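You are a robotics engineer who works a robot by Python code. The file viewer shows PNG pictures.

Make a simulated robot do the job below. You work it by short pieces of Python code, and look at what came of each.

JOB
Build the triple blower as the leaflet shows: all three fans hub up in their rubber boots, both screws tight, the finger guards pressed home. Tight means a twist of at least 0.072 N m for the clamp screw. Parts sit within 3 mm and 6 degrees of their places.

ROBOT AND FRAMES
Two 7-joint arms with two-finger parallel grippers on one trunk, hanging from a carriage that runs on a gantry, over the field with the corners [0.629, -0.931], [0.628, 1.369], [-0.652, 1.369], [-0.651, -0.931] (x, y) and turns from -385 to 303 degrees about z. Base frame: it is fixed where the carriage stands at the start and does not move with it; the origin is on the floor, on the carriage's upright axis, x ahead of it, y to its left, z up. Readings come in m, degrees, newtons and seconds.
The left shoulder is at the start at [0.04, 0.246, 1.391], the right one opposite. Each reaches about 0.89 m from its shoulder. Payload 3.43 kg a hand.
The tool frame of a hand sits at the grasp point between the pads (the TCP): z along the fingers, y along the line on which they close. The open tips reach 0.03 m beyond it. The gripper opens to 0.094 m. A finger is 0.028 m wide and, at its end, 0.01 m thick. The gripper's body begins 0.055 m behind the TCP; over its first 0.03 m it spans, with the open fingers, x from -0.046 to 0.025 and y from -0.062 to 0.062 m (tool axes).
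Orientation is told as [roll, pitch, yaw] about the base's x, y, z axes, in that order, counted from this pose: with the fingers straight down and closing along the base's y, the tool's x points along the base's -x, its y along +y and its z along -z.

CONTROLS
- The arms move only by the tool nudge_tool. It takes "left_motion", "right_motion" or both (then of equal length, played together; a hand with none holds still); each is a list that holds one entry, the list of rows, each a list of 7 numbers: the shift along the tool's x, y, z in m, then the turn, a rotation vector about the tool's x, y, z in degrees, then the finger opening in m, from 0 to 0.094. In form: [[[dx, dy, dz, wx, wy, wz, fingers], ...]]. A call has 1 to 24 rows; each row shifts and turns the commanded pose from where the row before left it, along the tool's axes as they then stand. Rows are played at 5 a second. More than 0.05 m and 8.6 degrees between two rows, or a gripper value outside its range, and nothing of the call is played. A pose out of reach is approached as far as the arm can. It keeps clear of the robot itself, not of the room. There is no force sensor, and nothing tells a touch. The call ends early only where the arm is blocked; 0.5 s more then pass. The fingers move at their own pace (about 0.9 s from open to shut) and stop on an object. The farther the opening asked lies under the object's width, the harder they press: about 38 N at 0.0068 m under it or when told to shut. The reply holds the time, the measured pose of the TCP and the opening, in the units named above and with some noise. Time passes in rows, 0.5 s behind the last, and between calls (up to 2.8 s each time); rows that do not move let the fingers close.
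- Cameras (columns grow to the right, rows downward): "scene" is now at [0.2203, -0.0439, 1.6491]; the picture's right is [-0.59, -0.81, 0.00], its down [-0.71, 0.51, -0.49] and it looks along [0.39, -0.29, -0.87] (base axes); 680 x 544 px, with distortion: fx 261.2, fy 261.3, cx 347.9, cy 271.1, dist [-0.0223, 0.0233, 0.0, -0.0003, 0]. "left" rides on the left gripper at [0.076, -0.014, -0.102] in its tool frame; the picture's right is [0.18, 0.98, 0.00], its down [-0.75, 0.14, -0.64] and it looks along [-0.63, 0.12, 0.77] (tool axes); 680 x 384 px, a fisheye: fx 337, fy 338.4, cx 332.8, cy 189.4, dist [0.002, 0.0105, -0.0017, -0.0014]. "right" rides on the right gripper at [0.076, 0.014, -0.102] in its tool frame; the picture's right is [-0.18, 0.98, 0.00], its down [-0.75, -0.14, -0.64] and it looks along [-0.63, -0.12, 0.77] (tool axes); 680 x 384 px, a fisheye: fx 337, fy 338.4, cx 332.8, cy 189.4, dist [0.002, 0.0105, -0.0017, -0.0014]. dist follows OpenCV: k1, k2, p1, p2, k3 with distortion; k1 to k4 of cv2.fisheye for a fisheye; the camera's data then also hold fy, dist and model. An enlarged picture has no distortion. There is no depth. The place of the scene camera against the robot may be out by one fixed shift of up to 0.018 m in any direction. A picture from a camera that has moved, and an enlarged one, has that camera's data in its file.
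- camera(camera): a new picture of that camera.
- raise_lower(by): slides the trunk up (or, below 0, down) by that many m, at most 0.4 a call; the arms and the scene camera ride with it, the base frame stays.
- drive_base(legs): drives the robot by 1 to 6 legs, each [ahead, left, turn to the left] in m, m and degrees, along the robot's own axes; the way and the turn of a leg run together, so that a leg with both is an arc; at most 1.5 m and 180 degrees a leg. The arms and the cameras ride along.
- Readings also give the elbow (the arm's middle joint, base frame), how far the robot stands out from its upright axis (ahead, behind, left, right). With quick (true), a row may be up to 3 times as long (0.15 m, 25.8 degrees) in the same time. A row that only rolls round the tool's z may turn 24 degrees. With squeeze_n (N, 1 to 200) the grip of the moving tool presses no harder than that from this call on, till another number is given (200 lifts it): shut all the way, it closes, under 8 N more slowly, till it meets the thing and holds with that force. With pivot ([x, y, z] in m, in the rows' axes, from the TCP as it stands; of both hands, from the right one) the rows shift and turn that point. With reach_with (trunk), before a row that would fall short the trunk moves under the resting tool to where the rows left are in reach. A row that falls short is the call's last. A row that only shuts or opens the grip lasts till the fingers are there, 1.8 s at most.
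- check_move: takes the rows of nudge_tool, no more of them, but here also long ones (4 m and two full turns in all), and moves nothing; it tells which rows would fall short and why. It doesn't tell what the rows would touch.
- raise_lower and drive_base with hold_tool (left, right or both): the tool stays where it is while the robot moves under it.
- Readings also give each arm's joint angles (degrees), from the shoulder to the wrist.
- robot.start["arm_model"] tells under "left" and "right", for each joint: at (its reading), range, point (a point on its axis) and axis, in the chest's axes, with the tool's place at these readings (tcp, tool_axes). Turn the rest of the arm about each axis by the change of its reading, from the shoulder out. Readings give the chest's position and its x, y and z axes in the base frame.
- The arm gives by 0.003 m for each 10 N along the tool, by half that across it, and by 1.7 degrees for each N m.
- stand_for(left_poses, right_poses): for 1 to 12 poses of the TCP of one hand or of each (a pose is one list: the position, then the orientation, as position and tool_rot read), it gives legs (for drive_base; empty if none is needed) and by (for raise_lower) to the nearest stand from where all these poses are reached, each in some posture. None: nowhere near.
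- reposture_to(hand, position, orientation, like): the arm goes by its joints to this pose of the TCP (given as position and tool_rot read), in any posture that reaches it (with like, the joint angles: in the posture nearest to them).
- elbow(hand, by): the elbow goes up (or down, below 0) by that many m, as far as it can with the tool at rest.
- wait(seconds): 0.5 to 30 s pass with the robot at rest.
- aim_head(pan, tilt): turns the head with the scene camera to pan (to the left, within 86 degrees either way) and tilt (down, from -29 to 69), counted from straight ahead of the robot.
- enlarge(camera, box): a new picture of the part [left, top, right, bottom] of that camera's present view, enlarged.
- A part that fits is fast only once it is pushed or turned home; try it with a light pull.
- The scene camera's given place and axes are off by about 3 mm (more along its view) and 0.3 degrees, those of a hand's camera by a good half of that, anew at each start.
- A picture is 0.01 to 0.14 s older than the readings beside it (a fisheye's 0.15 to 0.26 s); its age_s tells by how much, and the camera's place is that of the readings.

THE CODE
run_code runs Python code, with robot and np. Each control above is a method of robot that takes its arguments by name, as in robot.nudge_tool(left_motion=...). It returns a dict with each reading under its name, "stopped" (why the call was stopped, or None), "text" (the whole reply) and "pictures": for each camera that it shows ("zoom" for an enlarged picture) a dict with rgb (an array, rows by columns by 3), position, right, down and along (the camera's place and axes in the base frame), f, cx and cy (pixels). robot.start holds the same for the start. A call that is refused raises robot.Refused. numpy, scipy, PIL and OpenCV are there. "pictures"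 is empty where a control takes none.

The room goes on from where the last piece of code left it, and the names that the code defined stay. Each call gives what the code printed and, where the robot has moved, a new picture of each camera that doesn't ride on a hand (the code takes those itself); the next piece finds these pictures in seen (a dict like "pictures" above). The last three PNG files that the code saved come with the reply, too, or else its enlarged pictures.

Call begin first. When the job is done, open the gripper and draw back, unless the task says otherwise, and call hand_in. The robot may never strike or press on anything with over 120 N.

Request:
begin()

```text
The code runs in /workdir/runs/start0.
t: 0.0
left_position: [0.4627, -0.0084, 1.0215]
left_tool_rot: [-0.1, 0.0, 0.0]
left_grip_width: 0.0942
left_joint angles: [20.0, -8.8, -32.8, 93.5, 8.7, -115.2, 25.8]
left_elbow: [0.1765, 0.1805, 1.0883]
right_position: [0.3409, -0.4114, 1.1358]
right_tool_rot: [0.1, 0.0, 0.0]
right_grip_width: 0.094
right_joint angles: [-19.1, 118.7, 3.9, 128.6, -59.8, 10.8, 137.4]
right_elbow: [0.123, -0.5404, 1.5377]
trunk travel left (down, up): [-0.544, 0.237]
robot x, y, heading: [-0.0029, 0.0022, -0.0]
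stands out: [0.515, 0.094, 0.312, 0.627]
chest position: [0.0006, 0.0007, 1.3916]
chest axes: [[1.0, 0.0, 0.0], [0.0, 1.0, 0.0], [0.0, 0.0, 1.0]]
head pan, tilt: [-36.1, 60.8]
at 0 s; pictures: scene
```

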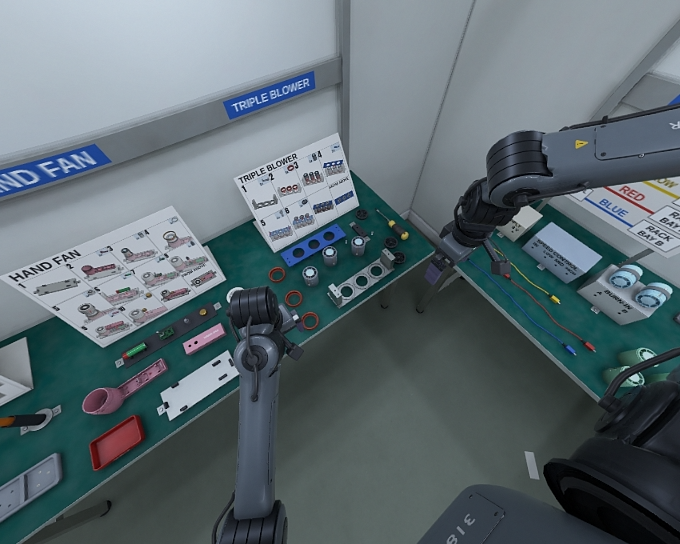

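```python
print({k:v for k,v in robot.start.items() if k not in ('pictures',)})
r=robot.enlarge(camera='scene',box=[225,125,375,255])
print(r['text'])
r=robot.enlarge(camera='scene',box=[255,195,425,340])
```

```text
{'stopped': None, 'text': 't: 0.0\nleft_position: [0.4627, -0.0084, 1.0215]\nleft_tool_rot: [-0.1, 0.0, 0.0]\nleft_grip_width: 0.0942\nleft_joint angles: [20.0, -8.8, -32.8, 93.5, 8.7, -115.2, 25.8]\nleft_elbow: [0.1765, 0.1805, 1.0883]\nright_position: [0.3409, -0.4114, 1.1358]\nright_tool_rot: [0.1, 0.0, 0.0]\nright_grip_width: 0.094\nright_joint angles: [-19.1, 118.7, 3.9, 128.6, -59.8, 10.8, 137.4]\nright_elbow: [0.123, -0.5404, 1.5377]\ntrunk travel left (down, up): [-0.544, 0.237]\nrobot x, y, heading: [-0.0029, 0.0022, -0.0]\nstands out: [0.515, 0.094, 0.312, 0.627]\nchest position: [0.0006, 0.0007, 1.3916]\nchest axes: [[1.0, 0.0, 0.0], [0.0, 1.0, 0.0], [0.0, 0.0, 1.0]]\nhead pan, tilt: [-36.1, 60.8]', 't': 0.0, 'left_position': [0.4627, -0.0084, 1.0215], 'left_tool_rot': [-0.1, 0.0, 0.0], 'left_grip_width': 0.0942, 'left_joint angles': [20.0, -8.8, -32.8, 93.5, 8.7, -115.2, 25.8], 'left_elbow': [0.1765, 0.1805, 1.0883], 'right_position': [0.3409, -0.4114, 1.1358], 'right_tool_rot': [0.1, 0.0, 0.0], 'right_grip_width': 0.094, 'right_joint angles': [-19.1, 118.7, 3.9, 128.6, -59.8, 10.8, 137.4], 'right_elbow': [0.123, -0.5404, 1.5377], 'trunk travel left (down, up)': [-0.544, 0.237], 'robot x, y, heading': [-0.0029, 0.0022, -0.0], 'stands out': [0.515, 0.094, 0.312, 0.627], 'chest position': [0.0006, 0.0007, 1.3916], 'chest axes': [[1.0, 0.0, 0.0], [0.0, 1.0, 0.0], [0.0, 0.0, 1.0]], 'head pan, tilt': [-36.1, 60.8], 'arm_model': {'left': {'at': [19.97, -8.78, -32.82, 93.47, 8.73, -115.17, 25.76], 'range': [[-66.0, 170.0], [-23.0, 147.0], [-147.0, 147.0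], [2.0, 144.0], [-84.0, 84.0], [-115.0, 115.0], [-172.0, 172.0]], 'point': [[0.04, 0.1732, 0.0], [0.04, 0.2462, 0.0], [0.0743, 0.2307, -0.0944], [0.1782, 0.1777, -0.3033], [0.3995, 0.0232, -0.2126], [0.4633, -0.0075, -0.1793], [0.4633, -0.0075, -0.2343]], 'axis': [[0.0, -1.0, 0.0], [0.9399, 0.0, 0.3415], [-0.3375, 0.1527, 0.9288], [-0.5532, -0.8306, -0.0645], [-0.383, 0.1848, 0.9051], [-0.4345, -0.9006, 0.0], [0.0, 0.0, 1.0]], 'slides': [False, False, False, False, False, False, False], 'tcp': [0.4633, -0.0075, -0.3693], 'tool_axes': [[-1.0, -0.0001, 0.0], [-0.0001, 1.0, 0.0], [0.0, 0.0, -1.0]]}, 'right': {'at': [-19.1, 118.74, 3.9, 128.59, -59.77, 10.76, 137.39], 'range': [[-66.0, 170.0], [-23.0, 147.0], [-147.0, 147.0], [2.0, 144.0], [-84.0, 84.0], [-115.0, 115.0], [-172.0, 172.0]], 'point': [[0.04, -0.1732, 0.0], [0.04, -0.2462, 0.0], [0.056, -0.3353, 0.0462], [0.1234, -0.5422, 0.1455], [0.3311, -0.401, 0.0114], [0.3419, -0.4109, -0.0654], [0.3419, -0.4108, -0.1204]], 'axis': [[0.0, -1.0, 0.0], [-0.945, 0.0, 0.3272], [0.1573, -0.8768, 0.4543], [0.222, 0.4797, 0.8489], [0.7232, -0.665, 0.1866], [0.6768, 0.7361, 0.0002], [0.0001, 0.0001, -1.0]], 'slides': [False, False, False, False, False, False, False], 'tcp': [0.3419, -0.4108, -0.2554], 'tool_axes': [[-1.0, -0.0002, -0.0001], [-0.0002, 1.0, 0.0001], [0.0001, 0.0001, -1.0]]}}}
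4.17 times; it has an f, cx and cy of its own
at 0 s; pictures: 002_zoom.png, 003_zoom.png
```

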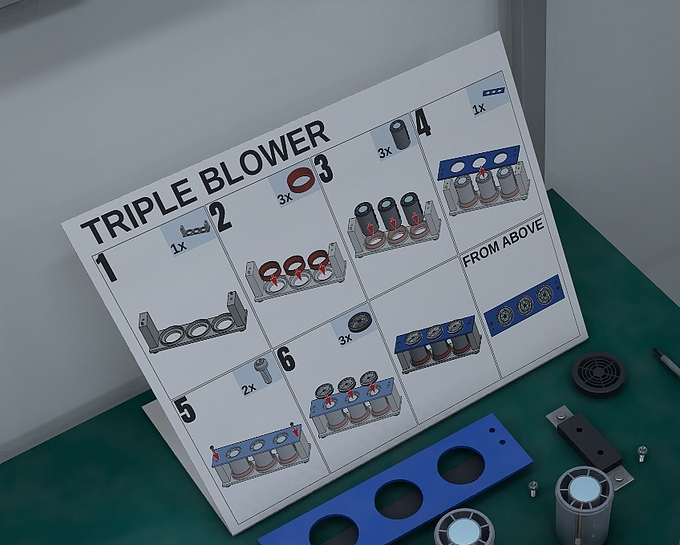

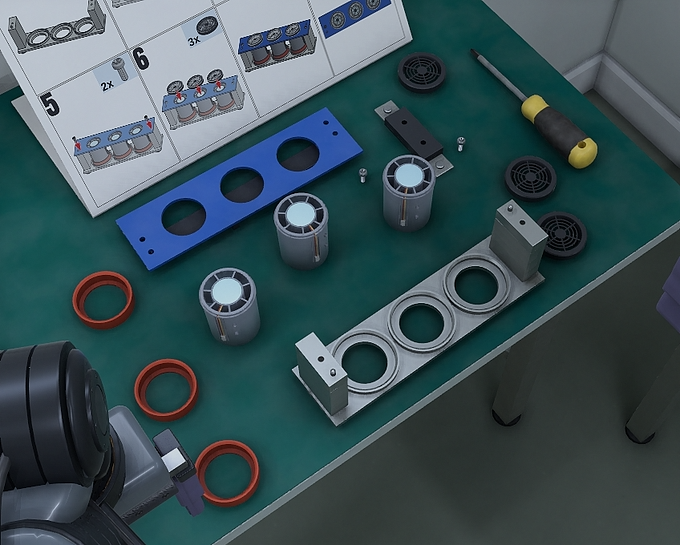

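```python
r=robot.enlarge(camera='scene',box=[237,160,302,212])
r=robot.enlarge(camera='scene',box=[290,138,355,200])
r=robot.enlarge(camera='scene',box=[255,195,320,252])
```

```text
at 0 s; pictures: 004_zoom.png, 005_zoom.png, 006_zoom.png
```

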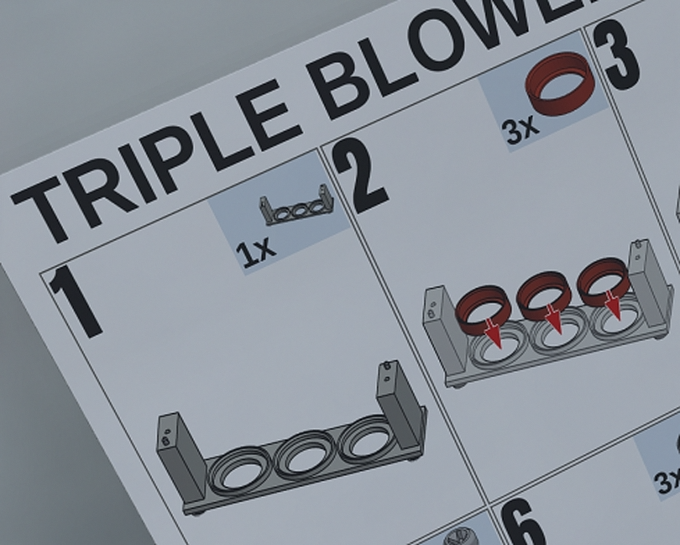

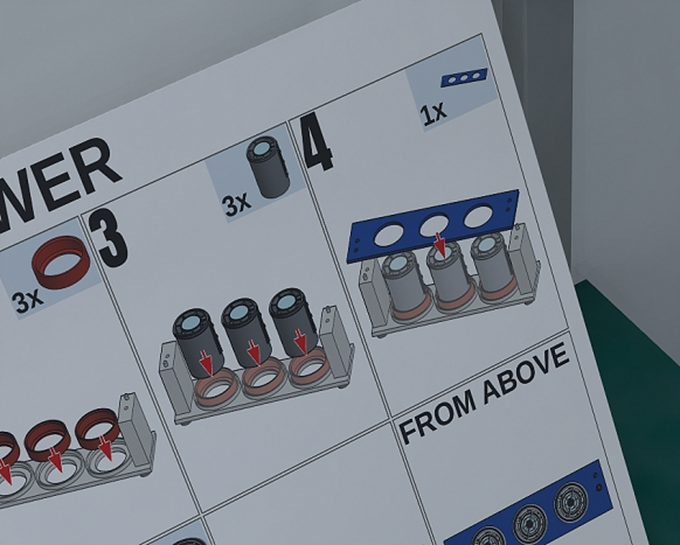

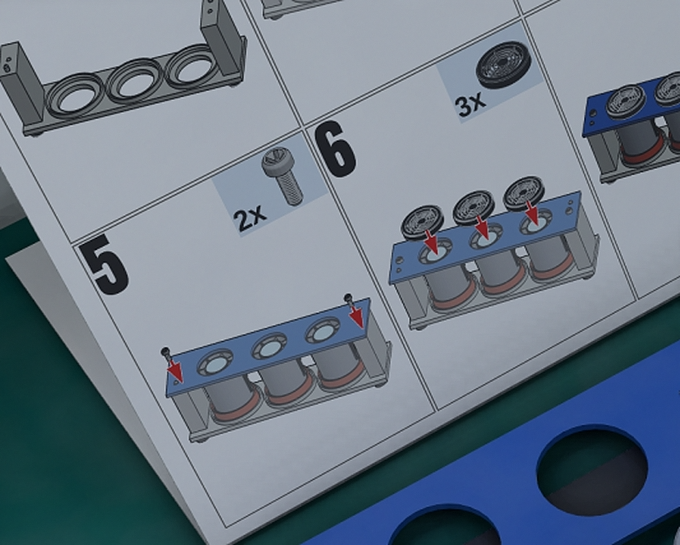

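```python
r=robot.enlarge(camera='scene',box=[300,175,365,230])
r=robot.enlarge(camera='scene',box=[320,250,400,315])
r=robot.enlarge(camera='scene',box=[335,200,415,265])
```

```text
at 0 s; pictures: 007_zoom.png, 008_zoom.png, 009_zoom.png
```

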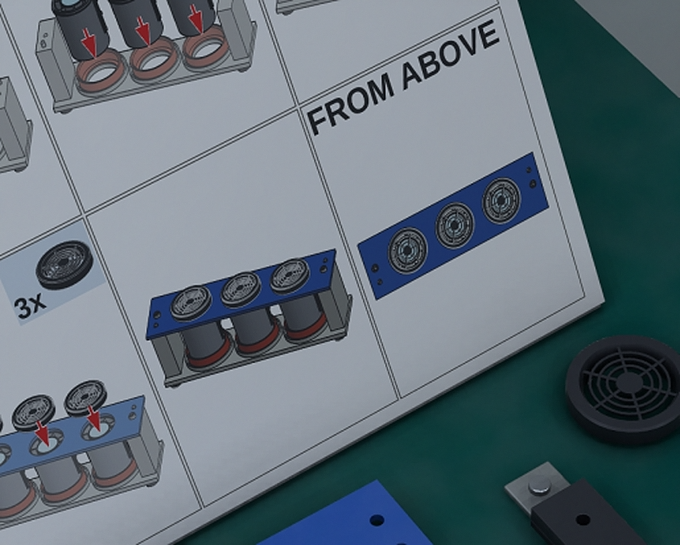

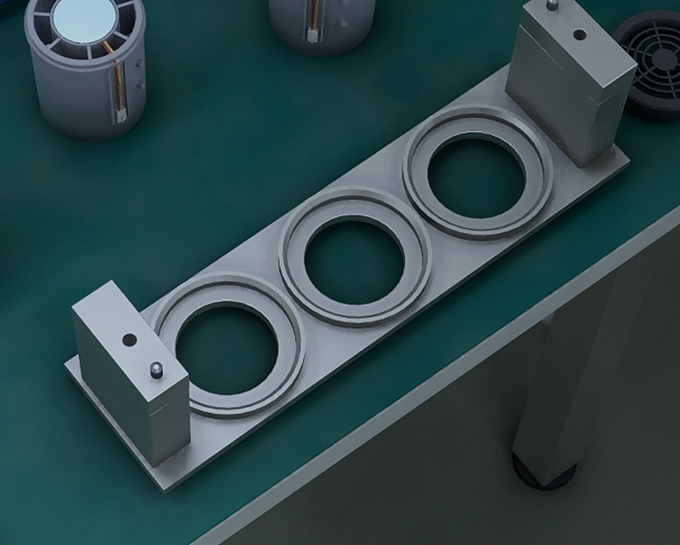

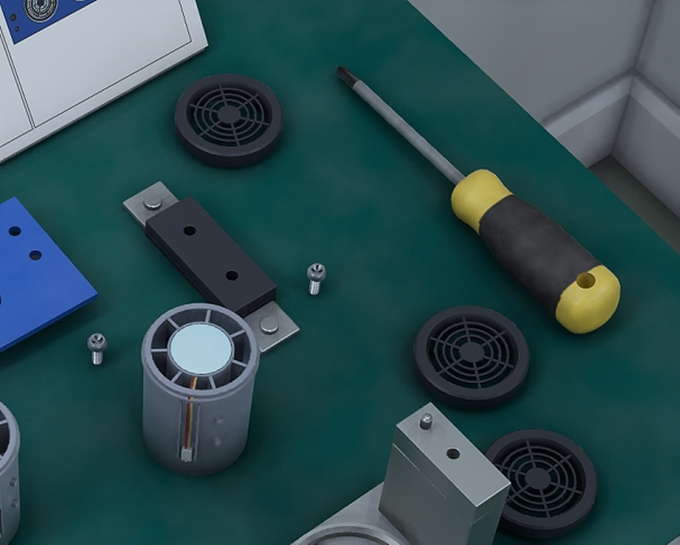

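```python
import cv2, os
from scipy.spatial.transform import Rotation as Rot
from PIL import Image
np.set_printoptions(precision=4,suppress=True,linewidth=150)
s=robot.start['pictures']['scene']
print({k:v for k,v in s.items() if k!='rgb'})
r=robot.camera(camera='left')
print({k:v for k,v in r['pictures']['left'].items() if k!='rgb'})
print(r['text'])
r2=robot.camera(camera='right')
print(os.getcwd(), os.listdir('.'))
Image.fromarray(r['pictures']['left']['rgb']).save('a.png')
Image.fromarray(r2['pictures']['right']['rgb']).save('b.png')
print(r.keys())
```

```text
{'position': array([ 0.2203, -0.0439,  1.6491]), 'right': array([-0.5892, -0.808 ,  0.    ]), 'down': array([-0.7051,  0.5142, -0.4883]), 'along': array([ 0.3945, -0.2877, -0.8727]), 'f': 261.2, 'cx': 347.9, 'cy': 271.1, 'fy': 261.3, 'dist': array([-0.0223,  0.0233,  0.    , -0.0003,  0.    ]), 'model': 'radial', 'age_s': 0.03}
{'position': array([ 0.3872, -0.0232,  1.1245]), 'right': array([-0.1832,  0.9831,  0.0005]), 'down': array([0.7542, 0.1402, 0.6415]), 'along': array([ 0.6305,  0.1178, -0.7671]), 'f': 337.0, 'cx': 332.8, 'cy': 189.4, 'fy': 338.4, 'dist': array([ 0.002 ,  0.0105, -0.0017, -0.0014]), 'model': 'fisheye', 'age_s': 0.188}
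taken
/workdir/runs/start0 ['now.json', '.link', '.new', '.mark', '.shown', 'printed.txt', 'pics']
dict_keys(['stopped', 'text', 'taken', 'pictures'])
at 0 s; pictures: a.png, b.png
```

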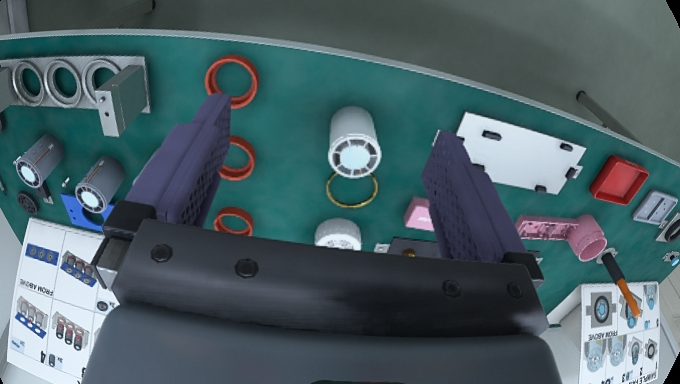

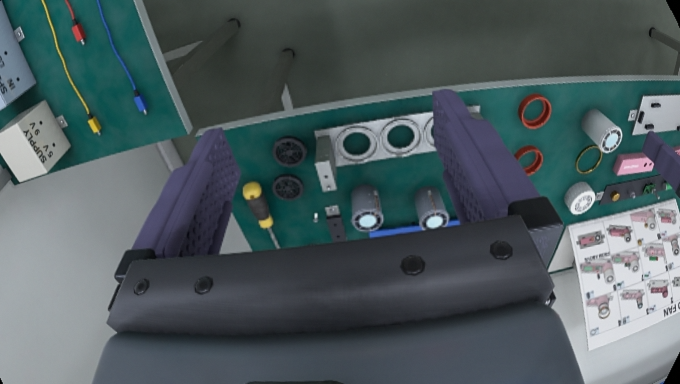

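```python
lib = r'''
import cv2, numpy as np, pickle
from scipy.spatial.transform import Rotation as Rot
from PIL import Image, ImageDraw
R0=np.diag([-1.,1,-1])
def rpy2R(a): return Rot.from_euler('xyz',a,degrees=True).as_matrix()@R0
def R2rpy(R): return Rot.from_matrix(R@R0.T).as_euler('xyz',degrees=True)
def unit(v): v=np.array(v,float); return v/np.linalg.norm(v)
def camR(p):
    M=np.stack([p['right'],p['down'],p['along']],1)
    U,S,Vt=np.linalg.svd(M); return U@Vt
def camK(p): return np.array([[p['f'],0,p['cx']],[0,p.get('fy',p['f']) or p['f'],p['cy']],[0,0,1.]])
def und(p,uv):
    uv=np.array(uv,float).reshape(-1,1,2); K=camK(p); m=p.get('model')
    if m=='fisheye':
        xy=(uv.reshape(-1,2)-K[:2,2])/np.array([K[0,0],K[1,1]]); td=np.linalg.norm(xy,axis=1); th=td.copy(); k=p['dist']
        for i in range(20): th=td/(1+k[0]*th**2+k[1]*th**4+k[2]*th**6+k[3]*th**8)
        s=np.sin(th)/np.maximum(td,1e-12)
        return np.c_[xy*s[:,None],np.cos(th)]
    if m=='radial': xy=cv2.undistortPoints(uv,K,np.array(p['dist'],float)).reshape(-1,2)
    else: xy=(uv.reshape(-1,2)-K[:2,2])/np.array([K[0,0],K[1,1]])
    d=np.c_[xy,np.ones(len(xy))]; return d/np.linalg.norm(d,axis=1)[:,None]
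def rays(p,uv): return und(p,uv)@camR(p).T
def ray(p,u,v): return np.array(p['position'],float), rays(p,[[u,v]])[0]
def proj(p,P):
    P=np.array(P,float); one=P.ndim==1
    c=(P.reshape(-1,3)-p['position'])@camR(p); K=camK(p); m=p.get('model')
    if m=='fisheye':
        r=np.linalg.norm(c[:,:2],axis=1); th=np.arctan2(r,c[:,2]); k=p['dist']
        td=th*(1+k[0]*th**2+k[1]*th**4+k[2]*th**6+k[3]*th**8); xy=c[:,:2]*(td/np.maximum(r,1e-12))[:,None]
        uv=xy*np.array([K[0,0],K[1,1]])+K[:2,2]
    elif m=='radial': uv=cv2.projectPoints(c.reshape(-1,1,3),np.zeros(3),np.zeros(3),K,np.array(p['dist'],float))[0].reshape(-1,2)
    else: uv=c[:,:2]/c[:,2:]*np.array([K[0,0],K[1,1]])+K[:2,2]
    return uv[0] if one else uv
def onz(p,u,v,z):
    o,d=ray(p,u,v); return o+d*(z-o[2])/d[2]
def tri(obs):
    A=np.zeros((3,3)); b=np.zeros(3); L=[]
    for p,u,v in obs:
        o,d=ray(p,u,v); M=np.eye(3)-np.outer(d,d); A+=M; b+=M@o; L.append((o,M))
    X=np.linalg.solve(A,b); return X,np.array([np.linalg.norm(M@(X-o)) for o,M in L])
def save(p,name):
    Image.fromarray(p['rgb'] if isinstance(p,dict) else p).save(name)
'''
open('/workdir/lib1.py','w').write(lib); exec(lib)
L0=r['pictures']['left']; Rr0=r2['pictures']['right']; S0=s
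# boot nearest edge; fan tops
print(tri([(S0,310.5,320.5),(L0,231,80),(Rr0,534,110)]))
print(tri([(L0,231,80),(Rr0,534,110)]))
print(tri([(L0,354,159),(Rr0,612,141)]))
print(tri([(S0,358.5,242),(L0,28,174),(Rr0,368,220)]))
print(tri([(L0,28,174),(Rr0,368,220)]))
for i in range(4):
    q=robot.wait(seconds=0.5); print(q['left_position'],q['left_tool_rot'],q['right_position'],q['right_tool_rot'],q['chest position'],q['left_grip_width'],q['left_joint angles'])
```

```text
(array([ 0.53  , -0.1086,  0.7899]), array([0.0026, 0.0026, 0.0002]))
(array([ 0.5319, -0.1073,  0.7884]), array([0.0009, 0.0009]))
(array([0.5676, 0.0319, 0.8528]), array([0.0009, 0.0009]))
(array([ 0.6636, -0.4117,  0.8467]), array([0.0039, 0.0033, 0.001 ]))
(array([ 0.6662, -0.4109,  0.8455]), array([0.0011, 0.0011]))
[0.4627, -0.0083, 1.0215] [-0.1, 0.0, 0.0] [0.3409, -0.4115, 1.1358] [0.1, 0.0, 0.0] [0.0006, 0.0007, 1.3916] 0.0942 [20.0, -8.8, -32.8, 93.5, 8.7, -115.2, 25.8]
[0.4627, -0.0084, 1.0215] [-0.1, 0.0, 0.0] [0.3409, -0.4114, 1.1358] [0.1, 0.0, 0.0] [0.0006, 0.0007, 1.3916] 0.0942 [20.0, -8.8, -32.8, 93.5, 8.7, -115.2, 25.8]
[0.4626, -0.0084, 1.0215] [-0.1, 0.0, 0.0] [0.3409, -0.4114, 1.1358] [0.1, 0.0, 0.0] [0.0006, 0.0007, 1.3916] 0.0942 [20.0, -8.8, -32.8, 93.5, 8.7, -115.2, 25.8]
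[0.4626, -0.0084, 1.0215] [-0.1, 0.0, 0.0] [0.3409, -0.4114, 1.1358] [0.1, 0.0, 0.0] [0.0006, 0.0007, 1.3916] 0.0942 [20.0, -8.8, -32.8, 93.5, 8.7, -115.2, 25.8]
at 2 s; pictures: scene
```

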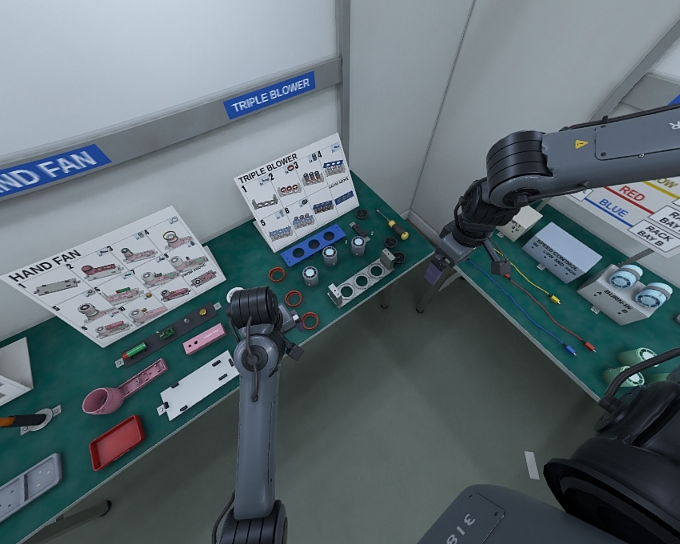

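```python
Z=robot.enlarge(camera='scene',box=[255,195,425,340])['pictures']['zoom']
for n,(u,v,z) in dict(boot1=(103,297,.788),boot2=(165,386,.788),boot3=(226,470,.788),fan1=(228,291,.846),fan2=(301,214,.846),fan3=(409,176,.846),
  seat1=(364,362,.79),seat2=(422,322,.79),seat3=(476,284,.79),pl1=(184,216,.8),pl2=(241,185,.8),pl3=(297,155,.8),g1=(422,70,.785),g2=(530,176,.785),g3=(562,233,.785),
  s1=(363,173,.79),s2=(461,141,.79),tip=(472,51,.78),butt=(586,157,.79),edgeA=(215,544,.775),edgeB=(680,228,.775),edgeC=(680,190,.775),edgeD=(484,0,.775),lf1=(93,217,.775),lf2=(411,40,.775)).items():
    print(n,onz(Z,u,v,z))
print(robot.stand_for(right_poses=[[0.53,-0.1,0.8,0,0,0],[0.75,-0.55,0.8,0,0,0],[0.55,-0.5,0.8,0,0,0]],left_poses=[[0.53,-0.1,0.8,0,0,0],[0.75,-0.3,0.8,0,0,0],[0.55,-0.4,0.8,0,0,0]])['text'])
```

```text
boot1 [ 0.7567 -0.1048  0.788 ]
boot2 [ 0.6363 -0.106   0.788 ]
boot3 [ 0.5315 -0.1088  0.788 ]
fan1 [ 0.6573 -0.1984  0.846 ]
fan2 [ 0.6884 -0.302   0.846 ]
fan3 [ 0.6623 -0.4151  0.846 ]
seat1 [ 0.5442 -0.2734  0.79  ]
seat2 [ 0.5455 -0.3449  0.79  ]
seat3 [ 0.5476 -0.415   0.79  ]
pl1 [ 0.7845 -0.2176  0.8   ]
pl2 [ 0.7827 -0.2862  0.8   ]
pl3 [ 0.7804 -0.3559  0.8   ]
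g1 [ 0.806  -0.5458  0.785 ]
g2 [ 0.6189 -0.5487  0.785 ]
g3 [ 0.544  -0.5282  0.785 ]
s1 [ 0.7254 -0.4034  0.79  ]
s2 [ 0.6969 -0.5154  0.79  ]
tip [ 0.798 -0.614  0.78 ]
butt [ 0.6    -0.6114  0.79  ]
edgeA [ 0.4838 -0.0656  0.775 ]
edgeB [ 0.4789 -0.6388  0.775 ]
edgeC [ 0.5139 -0.6736  0.775 ]
edgeD [ 0.8568 -0.6811  0.775 ]
lf1 [ 0.857  -0.1438  0.775 ]
lf2 [ 0.8575 -0.5695  0.775 ]
legs: [[0.45, -0.225, 0.0]]
by: -0.1
at 2 s; pictures: scene, 017_zoom.png
```

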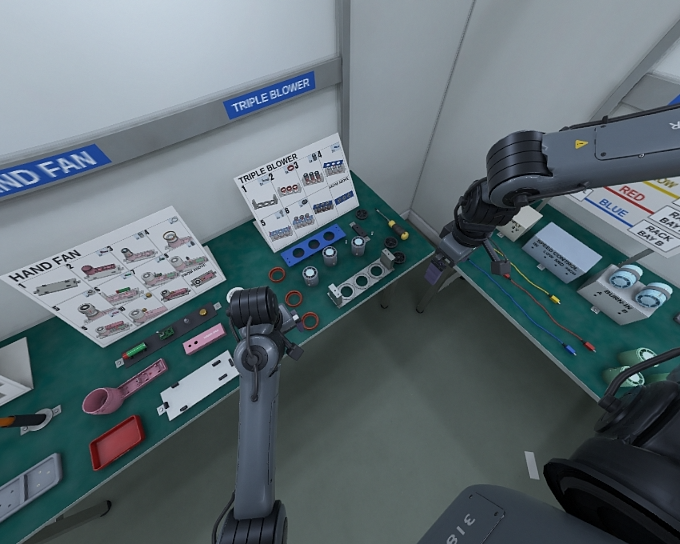

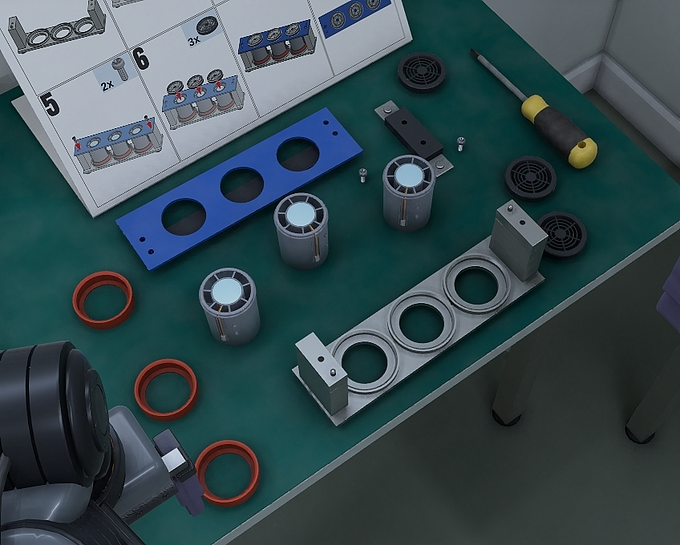

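```python
S=seen['scene']
for n,(u,v,z) in dict(corner_floor=(408,212,0.0),rb_edge1=(450,275,.775),rb_edge2=(600,402,.775),rb_back=(548,203,.775),wall_bench=(0,350,.775),wall_bench2=(350,171,.775)).items():
    print(n,onz(S,u,v,z))
q=robot.aim_head(pan=-70,tilt=25)
print(q['text'])
```

```text
corner_floor [ 1.1259 -1.3221  0.    ]
rb_edge1 [ 0.3722 -0.6368  0.775 ]
rb_edge2 [-0.1892 -0.6764  0.775 ]
rb_back [ 0.3675 -1.2699  0.775 ]
wall_bench [1.0362 0.7343 0.775 ]
wall_bench2 [ 1.0632 -0.6713  0.775 ]
t: 3.5
left_position: [0.4626, -0.0084, 1.0215]
left_tool_rot: [-0.1, 0.0, 0.0]
left_grip_width: 0.0942
left_joint angles: [20.0, -8.8, -32.8, 93.5, 8.7, -115.2, 25.8]
left_elbow: [0.1765, 0.1805, 1.0883]
right_position: [0.3409, -0.4114, 1.1358]
right_tool_rot: [0.1, 0.0, 0.0]
right_grip_width: 0.094
right_joint angles: [-19.1, 118.7, 3.9, 128.6, -59.8, 10.8, 137.4]
right_elbow: [0.123, -0.5404, 1.5377]
trunk travel left (down, up): [-0.544, 0.237]
robot x, y, heading: [-0.0029, 0.0022, -0.0]
stands out: [0.515, 0.094, 0.312, 0.627]
chest position: [0.0006, 0.0007, 1.3916]
chest axes: [[1.0, 0.0, 0.0], [0.0, 1.0, 0.0], [0.0, 0.0, 1.0]]
head pan, tilt: [-69.9, 24.9]
at 3 s; pictures: scene
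```

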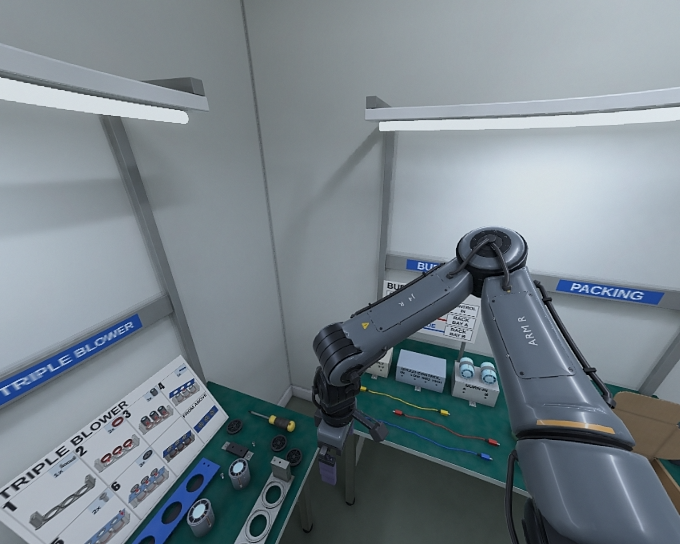

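```python
lib2 = r'''
from scipy.optimize import least_squares
AM=robot.start['arm_model']
def fk(h,q):
    m=AM[h]; R=np.eye(3); t=np.zeros(3); pts=[]
    for i in range(7):
        a=np.array(m['axis'][i]); a=a/np.linalg.norm(a); p=np.array(m['point'][i])
        pts.append(R@p+t)
        Ri=Rot.from_rotvec(a*np.radians(q[i]-m['at'][i])).as_matrix()
        t=R@(p-Ri@p)+t; R=R@Ri
    return R@np.array(m['tcp'])+t, R@np.array(m['tool_axes']).T, pts
def ik(h,P,R,chest,q0=None,n=6,seed=0):
    rg=np.array(AM[h]['range']); mid=rg.mean(1); hw=(rg[:,1]-rg[:,0])/2; rs=np.random.RandomState(seed); out=[]
    def f(q):
        p,r,_=fk(h,q)
        return np.r_[(p+chest-P)*1000,np.degrees(Rot.from_matrix(r@R.T).as_rotvec())*3,0.5*((q-mid)/hw)**3]
    for k in range(n):
        x0=np.clip(q0,rg[:,0]+.1,rg[:,1]-.1) if (k==0 and q0 is not None) else mid+hw*rs.uniform(-.7,.7,7)
        s=least_squares(f,x0,bounds=(rg[:,0],rg[:,1]),max_nfev=60)
        e=np.linalg.norm(s.fun[:6]); mg=np.min(hw-np.abs(s.x-mid))
        if e<1: out.append((mg,s.x))
    out.sort(key=lambda a:-a[0]); return out
'''
open('/workdir/lib2.py','w').write(lib2); exec(lib2)
import time; t0=time.time()
for chest in ([0.2,-0.33,1.39],[0.2,-0.33,1.29],[0.28,-0.33,1.29],[0.28,-0.33,1.39]):
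    print(chest)
    for h,P in (('left',[.545,-.345,.8]),('left',[.757,-.105,.8]),('right',[.545,-.345,.87]),('right',[.8,-.55,.8]),('right',[.545,-.47,1.05])):
        o=ik(h,np.array(P),rpy2R([0,0,0]),np.array(chest),n=3)
        print('  ',h,P,[(round(a,0),np.round(b)) for a,b in o[:1]])
print(time.time()-t0)
```

```text
[0.2, -0.33, 1.39]
   left [0.545, -0.345, 0.8] [(np.float64(24.0), array([ 10.,   1., -39.,  77., -52., -81.,  91.]))]
   left [0.757, -0.105, 0.8] [(np.float64(31.0), array([ 32.,   8., -14.,  45., -43., -69.,  49.]))]
   right [0.545, -0.345, 0.87] [(np.float64(7.0), array([ 59.,  13., -99.,  90., -73., -30., 165.]))]
   right [0.8, -0.55, 0.8] [(np.float64(26.0), array([ 40.,   3., -10.,  29., -22., -67.,  26.]))]
   right [0.545, -0.47, 1.05] [(np.float64(0.0), array([ 120.,   17., -142.,  128.,  -40.,    0., -172.]))]
[0.2, -0.33, 1.29]
   left [0.545, -0.345, 0.8] [(np.float64(0.0), array([  64.,    8., -100.,   91.,  -76.,  -26.,  172.]))]
   left [0.757, -0.105, 0.8] [(np.float64(20.0), array([ 23.,  -1.,   4.,  71., -30., -95.,  27.]))]
   right [0.545, -0.345, 0.87] [(np.float64(3.0), array([  96.,    4., -126.,  108.,  -54.,   -5., -169.]))]
   right [0.8, -0.55, 0.8] [(np.float64(27.0), array([ 37.,   4.,  -0.,  51., -51., -86.,  49.]))]
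   right [0.545, -0.47, 1.05] []
[0.28, -0.33, 1.29]
   left [0.545, -0.345, 0.8] [(np.float64(13.0), array([  -2.,    8.,  -55.,  109.,   17., -102.,   40.]))]
   left [0.757, -0.105, 0.8] [(np.float64(15.0), array([   8.,   -1.,   -1.,   92.,   -7., -100.,    7.]))]
   right [0.545, -0.345, 0.87] [(np.float64(15.0), array([  92.,    2., -123.,  119.,  -59.,  -14., -157.]))]
   right [0.8, -0.55, 0.8] [(np.float64(17.0), array([ 15.,  -1.,  -4.,  83.,   2., -98.,   1.]))]
   right [0.545, -0.47, 1.05] []
[0.28, -0.33, 1.39]
   left [0.545, -0.345, 0.8] [(np.float64(21.0), array([  6.,   6., -48.,  86., -63., -80., 111.]))]
   left [0.757, -0.105, 0.8] [(np.float64(30.0), array([ 14.,   7.,  -4.,  69., -48., -79.,  50.]))]
   right [0.545, -0.345, 0.87] [(np.float64(2.0), array([  77.,    2., -128.,  105.,  -55.,  -22., -170.]))]
   right [0.8, -0.55, 0.8] [(np.float64(31.0), array([ 23.,   8., -10.,  57., -47., -74.,  52.]))]
   right [0.545, -0.47, 1.05] [(np.float64(4.0), array([  99.,   30., -118.,  140.,  -68.,  -12., -164.]))]
14.256181955337524
at 3 s; pictures: none, as the robot has not moved
```

```python
lib2 += r'''
_AX={h:np.array([unit(a) for a in AM[h]['axis']]) for h in AM}; _PT={h:np.array(AM[h]['point']) for h in AM}
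RG=np.array(AM['left']['range']); MID=RG.mean(1); HW=(RG[:,1]-RG[:,0])/2
def fkb(h,Q):
    N=len(Q); R=np.tile(np.eye(3),(N,1,1)); t=np.zeros((N,3)); pts=[];axs=[]
    for i in range(7):
        a=_AX[h][i]; p=_PT[h][i]; pts.append(R@p+t); axs.append(R@a)
        th=np.radians(Q[:,i]-AM[h]['at'][i]); K=np.array([[0,-a[2],a[1]],[a[2],0,-a[0]],[-a[1],a[0],0]])
        Ri=np.eye(3)+np.sin(th)[:,None,None]*K+(1-np.cos(th))[:,None,None]*(K@K)
        t=np.einsum('nij,nj->ni',R,p-Ri@p)+t; R=R@Ri
    return R@np.array(AM[h]['tcp'])+t, R@np.array(AM[h]['tool_axes']).T, np.stack(pts,1), np.stack(axs,1)
def ikb(h,P,R,chest,N=150,free_roll=False,seed=0,Q0=None,heading=0):
    Rh=Rot.from_euler('z',heading,degrees=True).as_matrix(); P=Rh.T@(np.array(P)-chest); R=Rh.T@R
    rs=np.random.RandomState(seed); Q=MID+HW*rs.uniform(-.9,.9,(N,7)) if Q0 is None else np.array(Q0,float).reshape(-1,7).copy()
    for it in range(45):
        p,r,pts,axs=fkb(h,Q); e=P-p
        if free_roll: w=np.cross(r[:,:,2],R[:,2])
        else: w=Rot.from_matrix(R@r.transpose(0,2,1)).as_rotvec()
        J=np.concatenate([np.cross(axs,p[:,None]-pts),0.2*axs],2).transpose(0,2,1); E=np.c_[e,0.2*w]
        dq=np.degrees(np.einsum('nji,nj->ni',J,np.linalg.solve(J@J.transpose(0,2,1)+1e-4*np.eye(6),E[...,None])[...,0]))
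        dq*=np.minimum(1,25/np.maximum(np.abs(dq).max(1),1e-9))[:,None]; Q=Q+dq
        Q[:,6]=(Q[:,6]+180)%360-180
        Q[:,:6]=np.clip(Q[:,:6],RG[:6,0],RG[:6,1])
    ok=(np.linalg.norm(E,axis=1)<5e-4)
    if free_roll: ok&=(r[:,:,2]@R[:,2]>0)
    Q=Q[ok]; mg=(HW-np.abs(Q-MID)); mg=mg[:,:6].min(1) if free_roll else mg.min(1)
    o=np.argsort(-mg); return Q[o],mg[o],(pts[ok][o][:,3]@Rh.T+chest)
'''
open('/workdir/lib2.py','w').write(lib2); exec(lib2)
t0=time.time()
for dz in (-0.6,-0.5,-0.4,-0.3):
  for dx in (0.25,0.35,0.45,0.55):
    row=[]
    for dy in (0.1,-0.05,-0.2,-0.35):
        Q,mg,el=ikb('right',[dx,dy,dz],R0,np.zeros(3),N=100,free_roll=True)
        up=Q[:,1]>45
        row.append('%3.0f/%3.0f'%(mg[~up].max() if (~up).any() else -1, mg[up].max() if up.any() else -1))
    print(dz,dx,row)
print(time.time()-t0)
```

```text
-0.6 0.25 [' 21/ -1', ' 35/ -1', ' 37/ 32', ' 26/ 40']
-0.6 0.35 [' 16/ -1', ' 29/ -1', ' 35/ -1', ' 27/ 40']
-0.6 0.45 ['  7/ -1', ' 27/ -1', ' 34/ -1', ' 37/ -1']
-0.6 0.55 [' -1/ -1', ' 17/ -1', ' 32/ -1', ' 38/ -1']
-0.5 0.25 [' 16/ -1', ' 17/ -1', ' 19/ 19', ' 19/ 23']
-0.5 0.35 [' 14/ -1', ' 19/ -1', ' 21/ -1', ' 16/ 29']
-0.5 0.45 [' 11/ -1', ' 17/ -1', ' 22/ -1', ' 16/ 28']
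-0.5 0.55 ['  1/ -1', ' 18/ -1', ' 24/ -1', ' 29/ -1']
-0.4 0.25 ['  4/ -1', ' 16/ -1', '  6/  3', '  5/  9']
-0.4 0.35 ['  8/ -1', ' 20/ -1', ' 21/  7', '  5/ 17']
-0.4 0.45 [' 11/ -1', ' 23/ -1', ' 18/ -1', '  4/ 13']
-0.4 0.55 ['  2/ -1', ' 24/ -1', ' 16/ -1', ' 16/ -1']
-0.3 0.25 ['  9/ -1', '  7/ -1', ' -1/ -1', ' -1/ -1']
-0.3 0.35 [' 10/ -1', ' 22/ -1', ' 12/  4', '  2/ 14']
-0.3 0.45 ['  8/ -1', ' 15/ -1', '  8/  0', '  5/ 14']
-0.3 0.55 ['  3/ -1', '  9/ -1', ' 10/ -1', '  7/ 10']
4.426712512969971
at 3 s; pictures: none, as the robot has not moved
```

```python
lib3 = r'''
ST={'cmd':{}, 'grip':{'left':0.094,'right':0.094}, 'last':None}
def meas(h,r=None):
    r=r or ST['last']; return np.array(r[h+'_position']), rpy2R(r[h+'_tool_rot'])
def sync(r,hands=('left','right')):
    ST['last']=r
    for h in hands: ST['cmd'][h]=meas(h,r)
def rep(h):
    r=ST['last']; P,R=meas(h); Pc,Rc=ST['cmd'][h]
    print(h,'t%.1f'%r['t'],'pos',P,'rpy',r[h+'_tool_rot'],'w',r[h+'_grip_width'],'dev mm',np.round((P-Pc)*1000,1),'deg',np.round(np.degrees(Rot.from_matrix(R@Rc.T).as_rotvec()),1),'q',np.round(r[h+'_joint angles']).astype(int), ('STOPPED '+str(r['stopped'])) if r['stopped'] else '')
def mkrows(P0,Ra,P1,Rb,g,step,astep,nmin=1):
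    w=Rot.from_matrix(Ra.T@Rb).as_rotvec(); d=P1-P0
    n=int(max(nmin,np.ceil(np.linalg.norm(d)/step-1e-9),np.ceil(np.degrees(np.linalg.norm(w))/astep-1e-9))); rows=[]
    for i in range(n):
        Ri=Ra@Rot.from_rotvec(w*i/n).as_matrix()
        rows.append([float(x) for x in np.r_[Ri.T@d/n,np.degrees(w)/n,g]])
    return rows
def applyrows(P,R,rows):
    for x in rows:
        P=P+R@np.array(x[:3]); R=R@Rot.from_rotvec(np.radians(x[3:6])).as_matrix()
    return P,R
class Stop(Exception): pass
def play(h,rows,quiet=False,**kw):
    for i in range(0,len(rows),24):
        ch=rows[i:i+24]; r=robot.nudge_tool(**{h+'_motion':[ch]},**kw); ST['last']=r
        ST['cmd'][h]=applyrows(*ST['cmd'][h],ch); ST['grip'][h]=ch[-1][6]
        if r['stopped']:
            rep(h); print(r['text']); sync(r,[h]); raise Stop(r['stopped'])
    if not quiet: rep(h)
    return r
def ori(R,h):
    if R is None: return ST['cmd'][h][1]
    R=np.array(R,float)
    if R.ndim==0: return rpy2R([0,0,float(R)])
    return rpy2R(R) if R.ndim==1 else R
def move(h,P=None,R=None,g=None,step=0.03,astep=7,d=None,hold=0,quiet=False,**kw):
    P0,Ra=ST['cmd'][h]; P=P0.copy() if P is None else np.array(P,float)
    if d is not None: P=P+np.array(d)
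    g=ST['grip'][h] if g is None else g
    rows=mkrows(P0,Ra,P,ori(R,h),g,step,astep)+[[0,0,0,0,0,0,g]]*hold
    return play(h,rows,quiet,**kw)
def check(h,way):
    P0,Ra=ST['cmd'][h]; rows=[]
    for P,R in way:
        R=ori(R,h); P=np.array(P,float); rows+=mkrows(P0,Ra,P,R,ST['grip'][h],2,170); P0,Ra=P,R
    r=robot.check_move(**{h+'_motion':[rows]}); print(r['text']); return r
def grip(h,g,**kw): return play(h,[[0,0,0,0,0,0,g]],**kw)
def repost(h,P,R,like=None):
    R=ori(R,h); kw={} if like is None else {'like':[float(x) for x in like]}
    r=robot.reposture_to(hand=h,position=[float(x) for x in P],orientation=[float(x) for x in R2rpy(R)],**kw)
    ST['last']=r; ST['cmd'][h]=(np.array(P,float),R); rep(h)
    if r['stopped']: print(r['text']); sync(r,[h]); raise Stop(r['stopped'])
    return r
def cam(c,name=None):
    p=robot.camera(camera=c)['pictures'][c]
    if name: save(p,name)
    if c!='scene': p['tool']=meas(c)
    return p
def zoom(c,box,name=None):
    p=robot.enlarge(camera=c,box=[int(round(b)) for b in box])['pictures']['zoom']
    if name: save(p,name)
    if c!='scene': p['tool']=meas(c)
    return p
def chest(): return np.array(ST['last']['chest position'])
'''
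open('/workdir/lib3.py','w').write(lib3); exec(lib3)
sync(robot.wait(seconds=0.5))
check('left',[([0.40,0.33,1.0],0)])
move('left',[0.40,0.33,1.0],0)
r=robot.drive_base(legs=[[0.22,-0.12,0]]); sync(r); print(r['text'])
r=robot.aim_head(pan=-35,tilt=69); sync(r)
```

```text
left hand would fall short: row 1 (row 1: joint 6 at its end (1 is at the shoulder); short by 0.332 m and 0.0 degrees; another posture of the arm reaches the last pose; with reach_with the robot looks for a place from which the rows are in reach)
left t4.6 pos [0.459  0.0103 1.02  ] rpy [-0.3, -0.5, -0.1] w 0.0942 dev mm [  59.  -319.7   20. ] deg [-0.3 -0.5 -0.1] q [  17   -8  -30   96    4 -115   27] 
t: 6.7
left_position: [0.6732, -0.1173, 1.0204]
left_tool_rot: [-0.4, -0.3, -0.6]
left_grip_width: 0.0942
left_joint angles: [17.5, -8.3, -29.6, 96.4, 3.7, -115.2, 27.2]
left_elbow: [0.3806, 0.057, 1.0817]
right_position: [0.5516, -0.5373, 1.1366]
right_tool_rot: [0.1, 0.0, -0.5]
right_grip_width: 0.094
right_joint angles: [-19.0, 118.7, 3.9, 128.6, -59.8, 10.8, 137.4]
right_elbow: [0.3337, -0.6674, 1.5354]
trunk travel left (down, up): [-0.544, 0.237]
robot x, y, heading: [0.2134, -0.1222, -0.7]
stands out: [0.511, 0.094, 0.311, 0.627]
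chest position: [0.2138, -0.1242, 1.391]
chest axes: [[1.0, -0.0081, 0.0001], [0.0081, 1.0, -0.0001], [-0.0001, 0.0001, 1.0]]
head pan, tilt: [-70.0, 24.9]
at 8 s; pictures: scene
```

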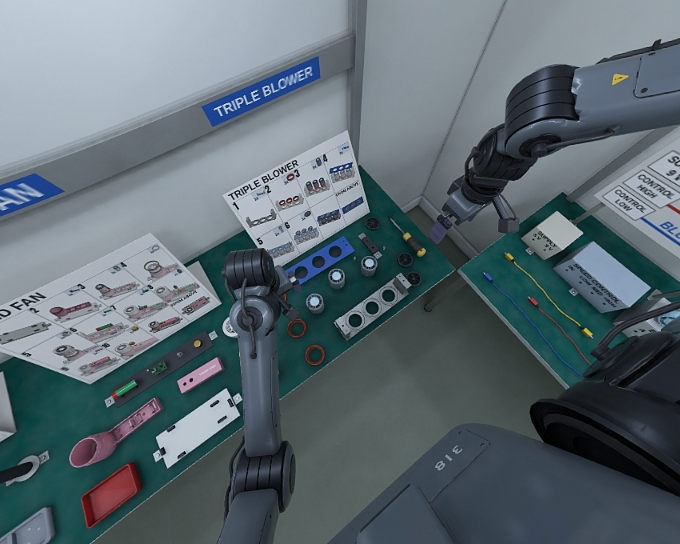

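```python
lib3=lib3.replace("""            rep(h); print(r['text']); sync(r,[h]); raise Stop(r['stopped'])
""","""            rep(h); print(r['text']); sync(r,[h]); raise Stop(r['stopped'])
        extra=[l for l in r['text'].split('\\n') if 'short' in l or 'block' in l]
        if extra or np.linalg.norm(meas(h)[0]-ST['cmd'][h][0])>0.02:
            rep(h); print(r['text']); sync(r,[h]); raise Stop('short')
""")
open('/workdir/lib3.py','w').write(lib3); exec(lib3); sync(r)
r=robot.elbow(hand='left',by=0.1); sync(r); print(r['text'])
check('left',[([0.58,0.05,1.0],0),([0.52,0.28,1.0],0)])
Q,mg,el=ikb('left',[0.52,0.28,1.0],R0,chest()); print(np.round(Q[:5]),mg[:5],el[:5])
```

```text
t: 8.6
left_position: [0.6734, -0.1176, 1.0203]
left_tool_rot: [-0.4, -0.3, -0.6]
left_grip_width: 0.0942
left_joint angles: [17.5, -8.3, -29.6, 96.4, 3.7, -115.2, 27.2]
left_elbow: [0.3806, 0.057, 1.0817]
left hand out of reach, approached as far as the arm can: row 1
right_position: [0.5518, -0.5375, 1.1365]
right_tool_rot: [0.1, 0.0, -0.6]
right_grip_width: 0.094
right_joint angles: [-19.0, 118.7, 3.9, 128.6, -59.8, 10.8, 137.4]
right_elbow: [0.3337, -0.6674, 1.5354]
trunk travel left (down, up): [-0.544, 0.237]
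robot x, y, heading: [0.2138, -0.1225, -0.7]
stands out: [0.511, 0.094, 0.311, 0.627]
chest position: [0.2141, -0.1244, 1.391]
chest axes: [[1.0, -0.0081, 0.0], [0.0081, 1.0, 0.0], [0.0, 0.0, 1.0]]
head pan, tilt: [-34.9, 68.7]
left hand would fall short: row 1, 2 (row 1: joint 6 at its end (1 is at the shoulder); short by 0.188 m and 1.0 degrees; another posture of the arm reaches the last pose; with reach_with the robot looks for a place from which the rows are in reach)
[[ -48.  112.   10.  125.  -48.   -9.  134.]
 [ -46.  122.    1.  126.  -38.   -7.  137.]
 [ -48.  111.   11.  125.  -50.   -9.  133.]
 [ -46.  129.   -3.  126.  -30.   -5.  139.]
 [  92.   83. -118.  124.  -68.  -14.  128.]] [18.2272 17.9446 17.7366 17.601  16.4947] [[0.3737 0.4332 1.4579]
 [0.4041 0.4096 1.4932]
 [0.3705 0.4353 1.4537]
 [0.4273 0.3873 1.5147]
 [0.3245 0.4545 1.3785]]
at 9 s; pictures: scene
```

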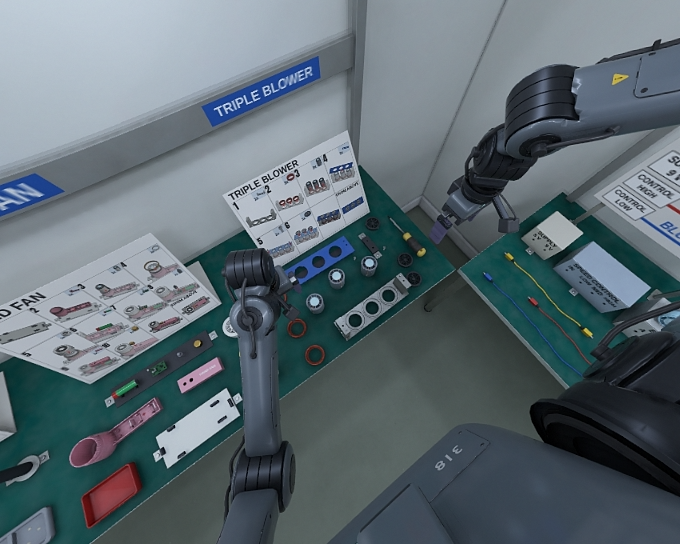

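```python
lib3=lib3.replace("if 'short' in l or 'block' in l]","if 'short' in l or 'block' in l or 'out of reach' in l]")
open('/workdir/lib3.py','w').write(lib3); exec(lib3); sync(r)
c=check('left',[([0.69,-0.10,1.04],[0,-25,0]),([0.60,0.25,1.05],[0,-40,0])])
if 'short' not in c['text']:
    move('left',[0.69,-0.10,1.04],[0,-25,0]); move('left',[0.60,0.25,1.05],[0,-40,0])
c=check('right',[([0.55,-0.45,0.95],0),([0.55,-0.11,0.95],0),([0.55,-0.11,0.8],0),([0.76,-0.11,0.8],0),([0.8,-0.55,0.8],0)])
```

```text
left hand would fall short: row 2 (row 2: the arm would meet the robot's body; short by 0.102 m and 4.0 degrees; another posture of the arm reaches the last pose; with reach_with the robot looks for a place from which the rows are in reach)
right hand would fall short: row 2, 3, 4, 5 (row 2: joint 1, 2 at its end (1 is at the shoulder); short by 0.328 m and 0.0 degrees; another posture of the arm reaches the last pose; with reach_with the robot looks for a place from which the rows are in reach)
at 9 s; pictures: scene
```

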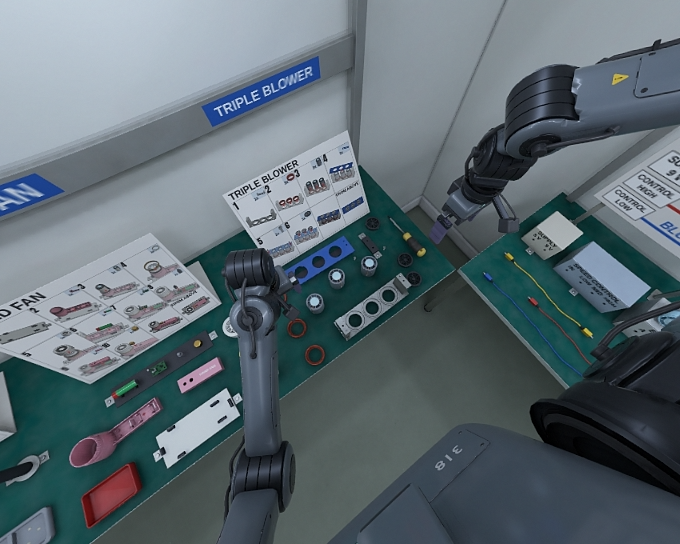

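```python
ch=np.array([0.214,-0.124,1.42])
for P in ([.53,-.11,.8],[.76,-.105,.8],[.545,-.345,.8],[.545,-.345,.95],[.66,-.3,.95],[.8,-.55,.8],[.55,-.53,.8],[.55,-.53,.95]):
    Q,mg,el=ikb('right',P,R0,ch,N=200,free_roll=True)
    print(P)
    # show by joint3 bins
    for lo,hi in ((-147,-90),(-90,-45),(-45,-15),(-15,15),(15,147)):
        k=np.where((Q[:,2]>lo)&(Q[:,2]<=hi))[0]
        if len(k):
            q2,m2,_=ikb('right',P,R0,ch,Q0=Q[k[0]])
            print('    ',np.round(q2[0] if len(q2) else Q[k[0]]),round(mg[k[0]]),el[k[0]])
```

```text
[0.53, -0.11, 0.8]
     [  51.    5. -107.   73.  -59.  -31.  156.] 26 [ 0.5183 -0.3634  1.2059]
     [ 28.   8. -70.  72. -64. -58. 128.] 29 [ 0.3571 -0.3784  1.0959]
     [  1.   1. -43.  81.  -9. -80.  52.] 27 [ 0.3156 -0.37    1.0854]
[0.76, -0.105, 0.8]
[0.545, -0.345, 0.8]
     [  60.   37. -119.   92.  -42.  -25.  141.] 38 [ 0.4746 -0.5622  1.2462]
     [  51.   40. -105.   91.  -48.  -29.  134.] 31 [ 0.4331 -0.5724  1.2131]
     [-15.  -0.  -5.  95.   8. -80.  -3.] 24 [ 0.2632 -0.4795  1.098 ]
     [ -8.  15. -10.  90. -53. -74.  64.] 35 [ 0.2296 -0.4364  1.0872]
[0.545, -0.345, 0.95]
     [  91.   38. -136.  118.  -48.  -19.  162.] 24 [ 0.5102 -0.5874  1.3662]
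     [ 48.  49. -78. 115. -81. -33. 150.] 9 [ 0.456  -0.6084  1.2851]
     [  -8.   21.  -29.  118.   54. -107.  -20.] 11 [ 0.2004 -0.4225  1.0881]
     [ -13.  -16.   14.  118.  -45. -106.   26.] 12 [ 0.1883 -0.3811  1.0864]
     [ -11.  -19.   18.  118.  -54. -107.   30.] 2 [ 0.2252 -0.2616  1.0989]
[0.66, -0.3, 0.95]
     [  96.   21. -140.   97.  -42.   -0.  164.] 26 [ 0.5586 -0.5147  1.3744]
     [ 69.  34. -98.  93. -71. -18. 146.] 8 [ 0.5193 -0.5372  1.2878]
     [  16.   13.  -39.   93.   71. -112.  -33.] 11 [ 0.3123 -0.3771  1.0849]
     [   4.   -1.  -10.  100.    1. -104.    9.] 11 [ 0.3072 -0.3621  1.0841]
     [   4.   -1.   -9.  100.   -1. -104.   10.] 5 [ 0.3349 -0.2868  1.1003]
[0.8, -0.55, 0.8]
[0.55, -0.53, 0.8]
     [  65.   54. -129.   87.  -31.  -11.  121.] 44 [ 0.3985 -0.6452  1.2813]
     [ 46.  59. -98.  85. -41. -17. 110.] 39 [ 0.3757 -0.6466  1.2634]
     [ -3.  39. -11.  81. -64. -48.  72.] 28 [ 0.3151 -0.6286  1.2073]
     [ -1.  43. -19.  81. -62. -43.  77.] 21 [ 0.2442 -0.4929  1.1028]
     [ -4.  -7.  28.  87.  24. -80. -52.] 32 [ 0.2382 -0.4404  1.0875]
[0.55, -0.53, 0.95]
     [  75.   73. -112.  110.  -56.  -16.  123.] 28 [ 0.3724 -0.6862  1.377 ]
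     [ 49.  74. -81. 109. -63. -20. 119.] 23 [ 0.3544 -0.6882  1.3524]
     [ 16.  68. -39. 107. -75. -26. 114.] 11 [ 0.3209 -0.6804  1.2975]
     [  -9.   -3.   26.  113.    5. -104.  -31.] 8 [ 0.2219 -0.4287  1.0864]
     [100.  -2. 146. 112.  34.  -8. 170.] 11 [ 0.5908 -0.3234  1.4096]
at 9 s; pictures: none, as the robot has not moved
```

```python
PTS=([.53,-.11,.8],[.76,-.105,.8],[.545,-.345,.8],[.545,-.345,.95],[.66,-.3,.95],[.78,-.29,.8],[.8,-.55,.8],[.55,-.53,.8],[.55,-.53,.95])
for ch in ([0.30,-0.12,1.39],[0.33,-0.12,1.42],[0.36,-0.10,1.42],[0.33,-0.05,1.42]):
    print(ch); out=[]
    for P in PTS:
        Q,mg,el=ikb('right',P,R0,np.array(ch),N=150,free_roll=True)
        k=np.where(Q[:,2]<-60)[0]
        out.append((int(mg[k[0]]) if len(k) else -1, int(mg[0]) if len(mg) else -1))
    print(out)
```

```text
[0.3, -0.12, 1.39]
[(24, 31), (20, 20), (35, 35), (10, 10), (21, 21), (31, 31), (35, 40), (42, 42), (18, 18)]
[0.33, -0.12, 1.42]
[(36, 36), (22, 22), (38, 38), (12, 12), (23, 23), (34, 34), (38, 41), (44, 45), (19, 19)]
[0.36, -0.1, 1.42]
[(38, 38), (25, 26), (36, 36), (9, 9), (22, 22), (34, 34), (40, 40), (43, 44), (17, 17)]
[0.33, -0.05, 1.42]
[(30, 40), (29, 29), (39, 39), (12, 12), (21, 21), (35, 35), (38, 43), (51, 51), (26, 26)]
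at 9 s; pictures: none, as the robot has not moved
```

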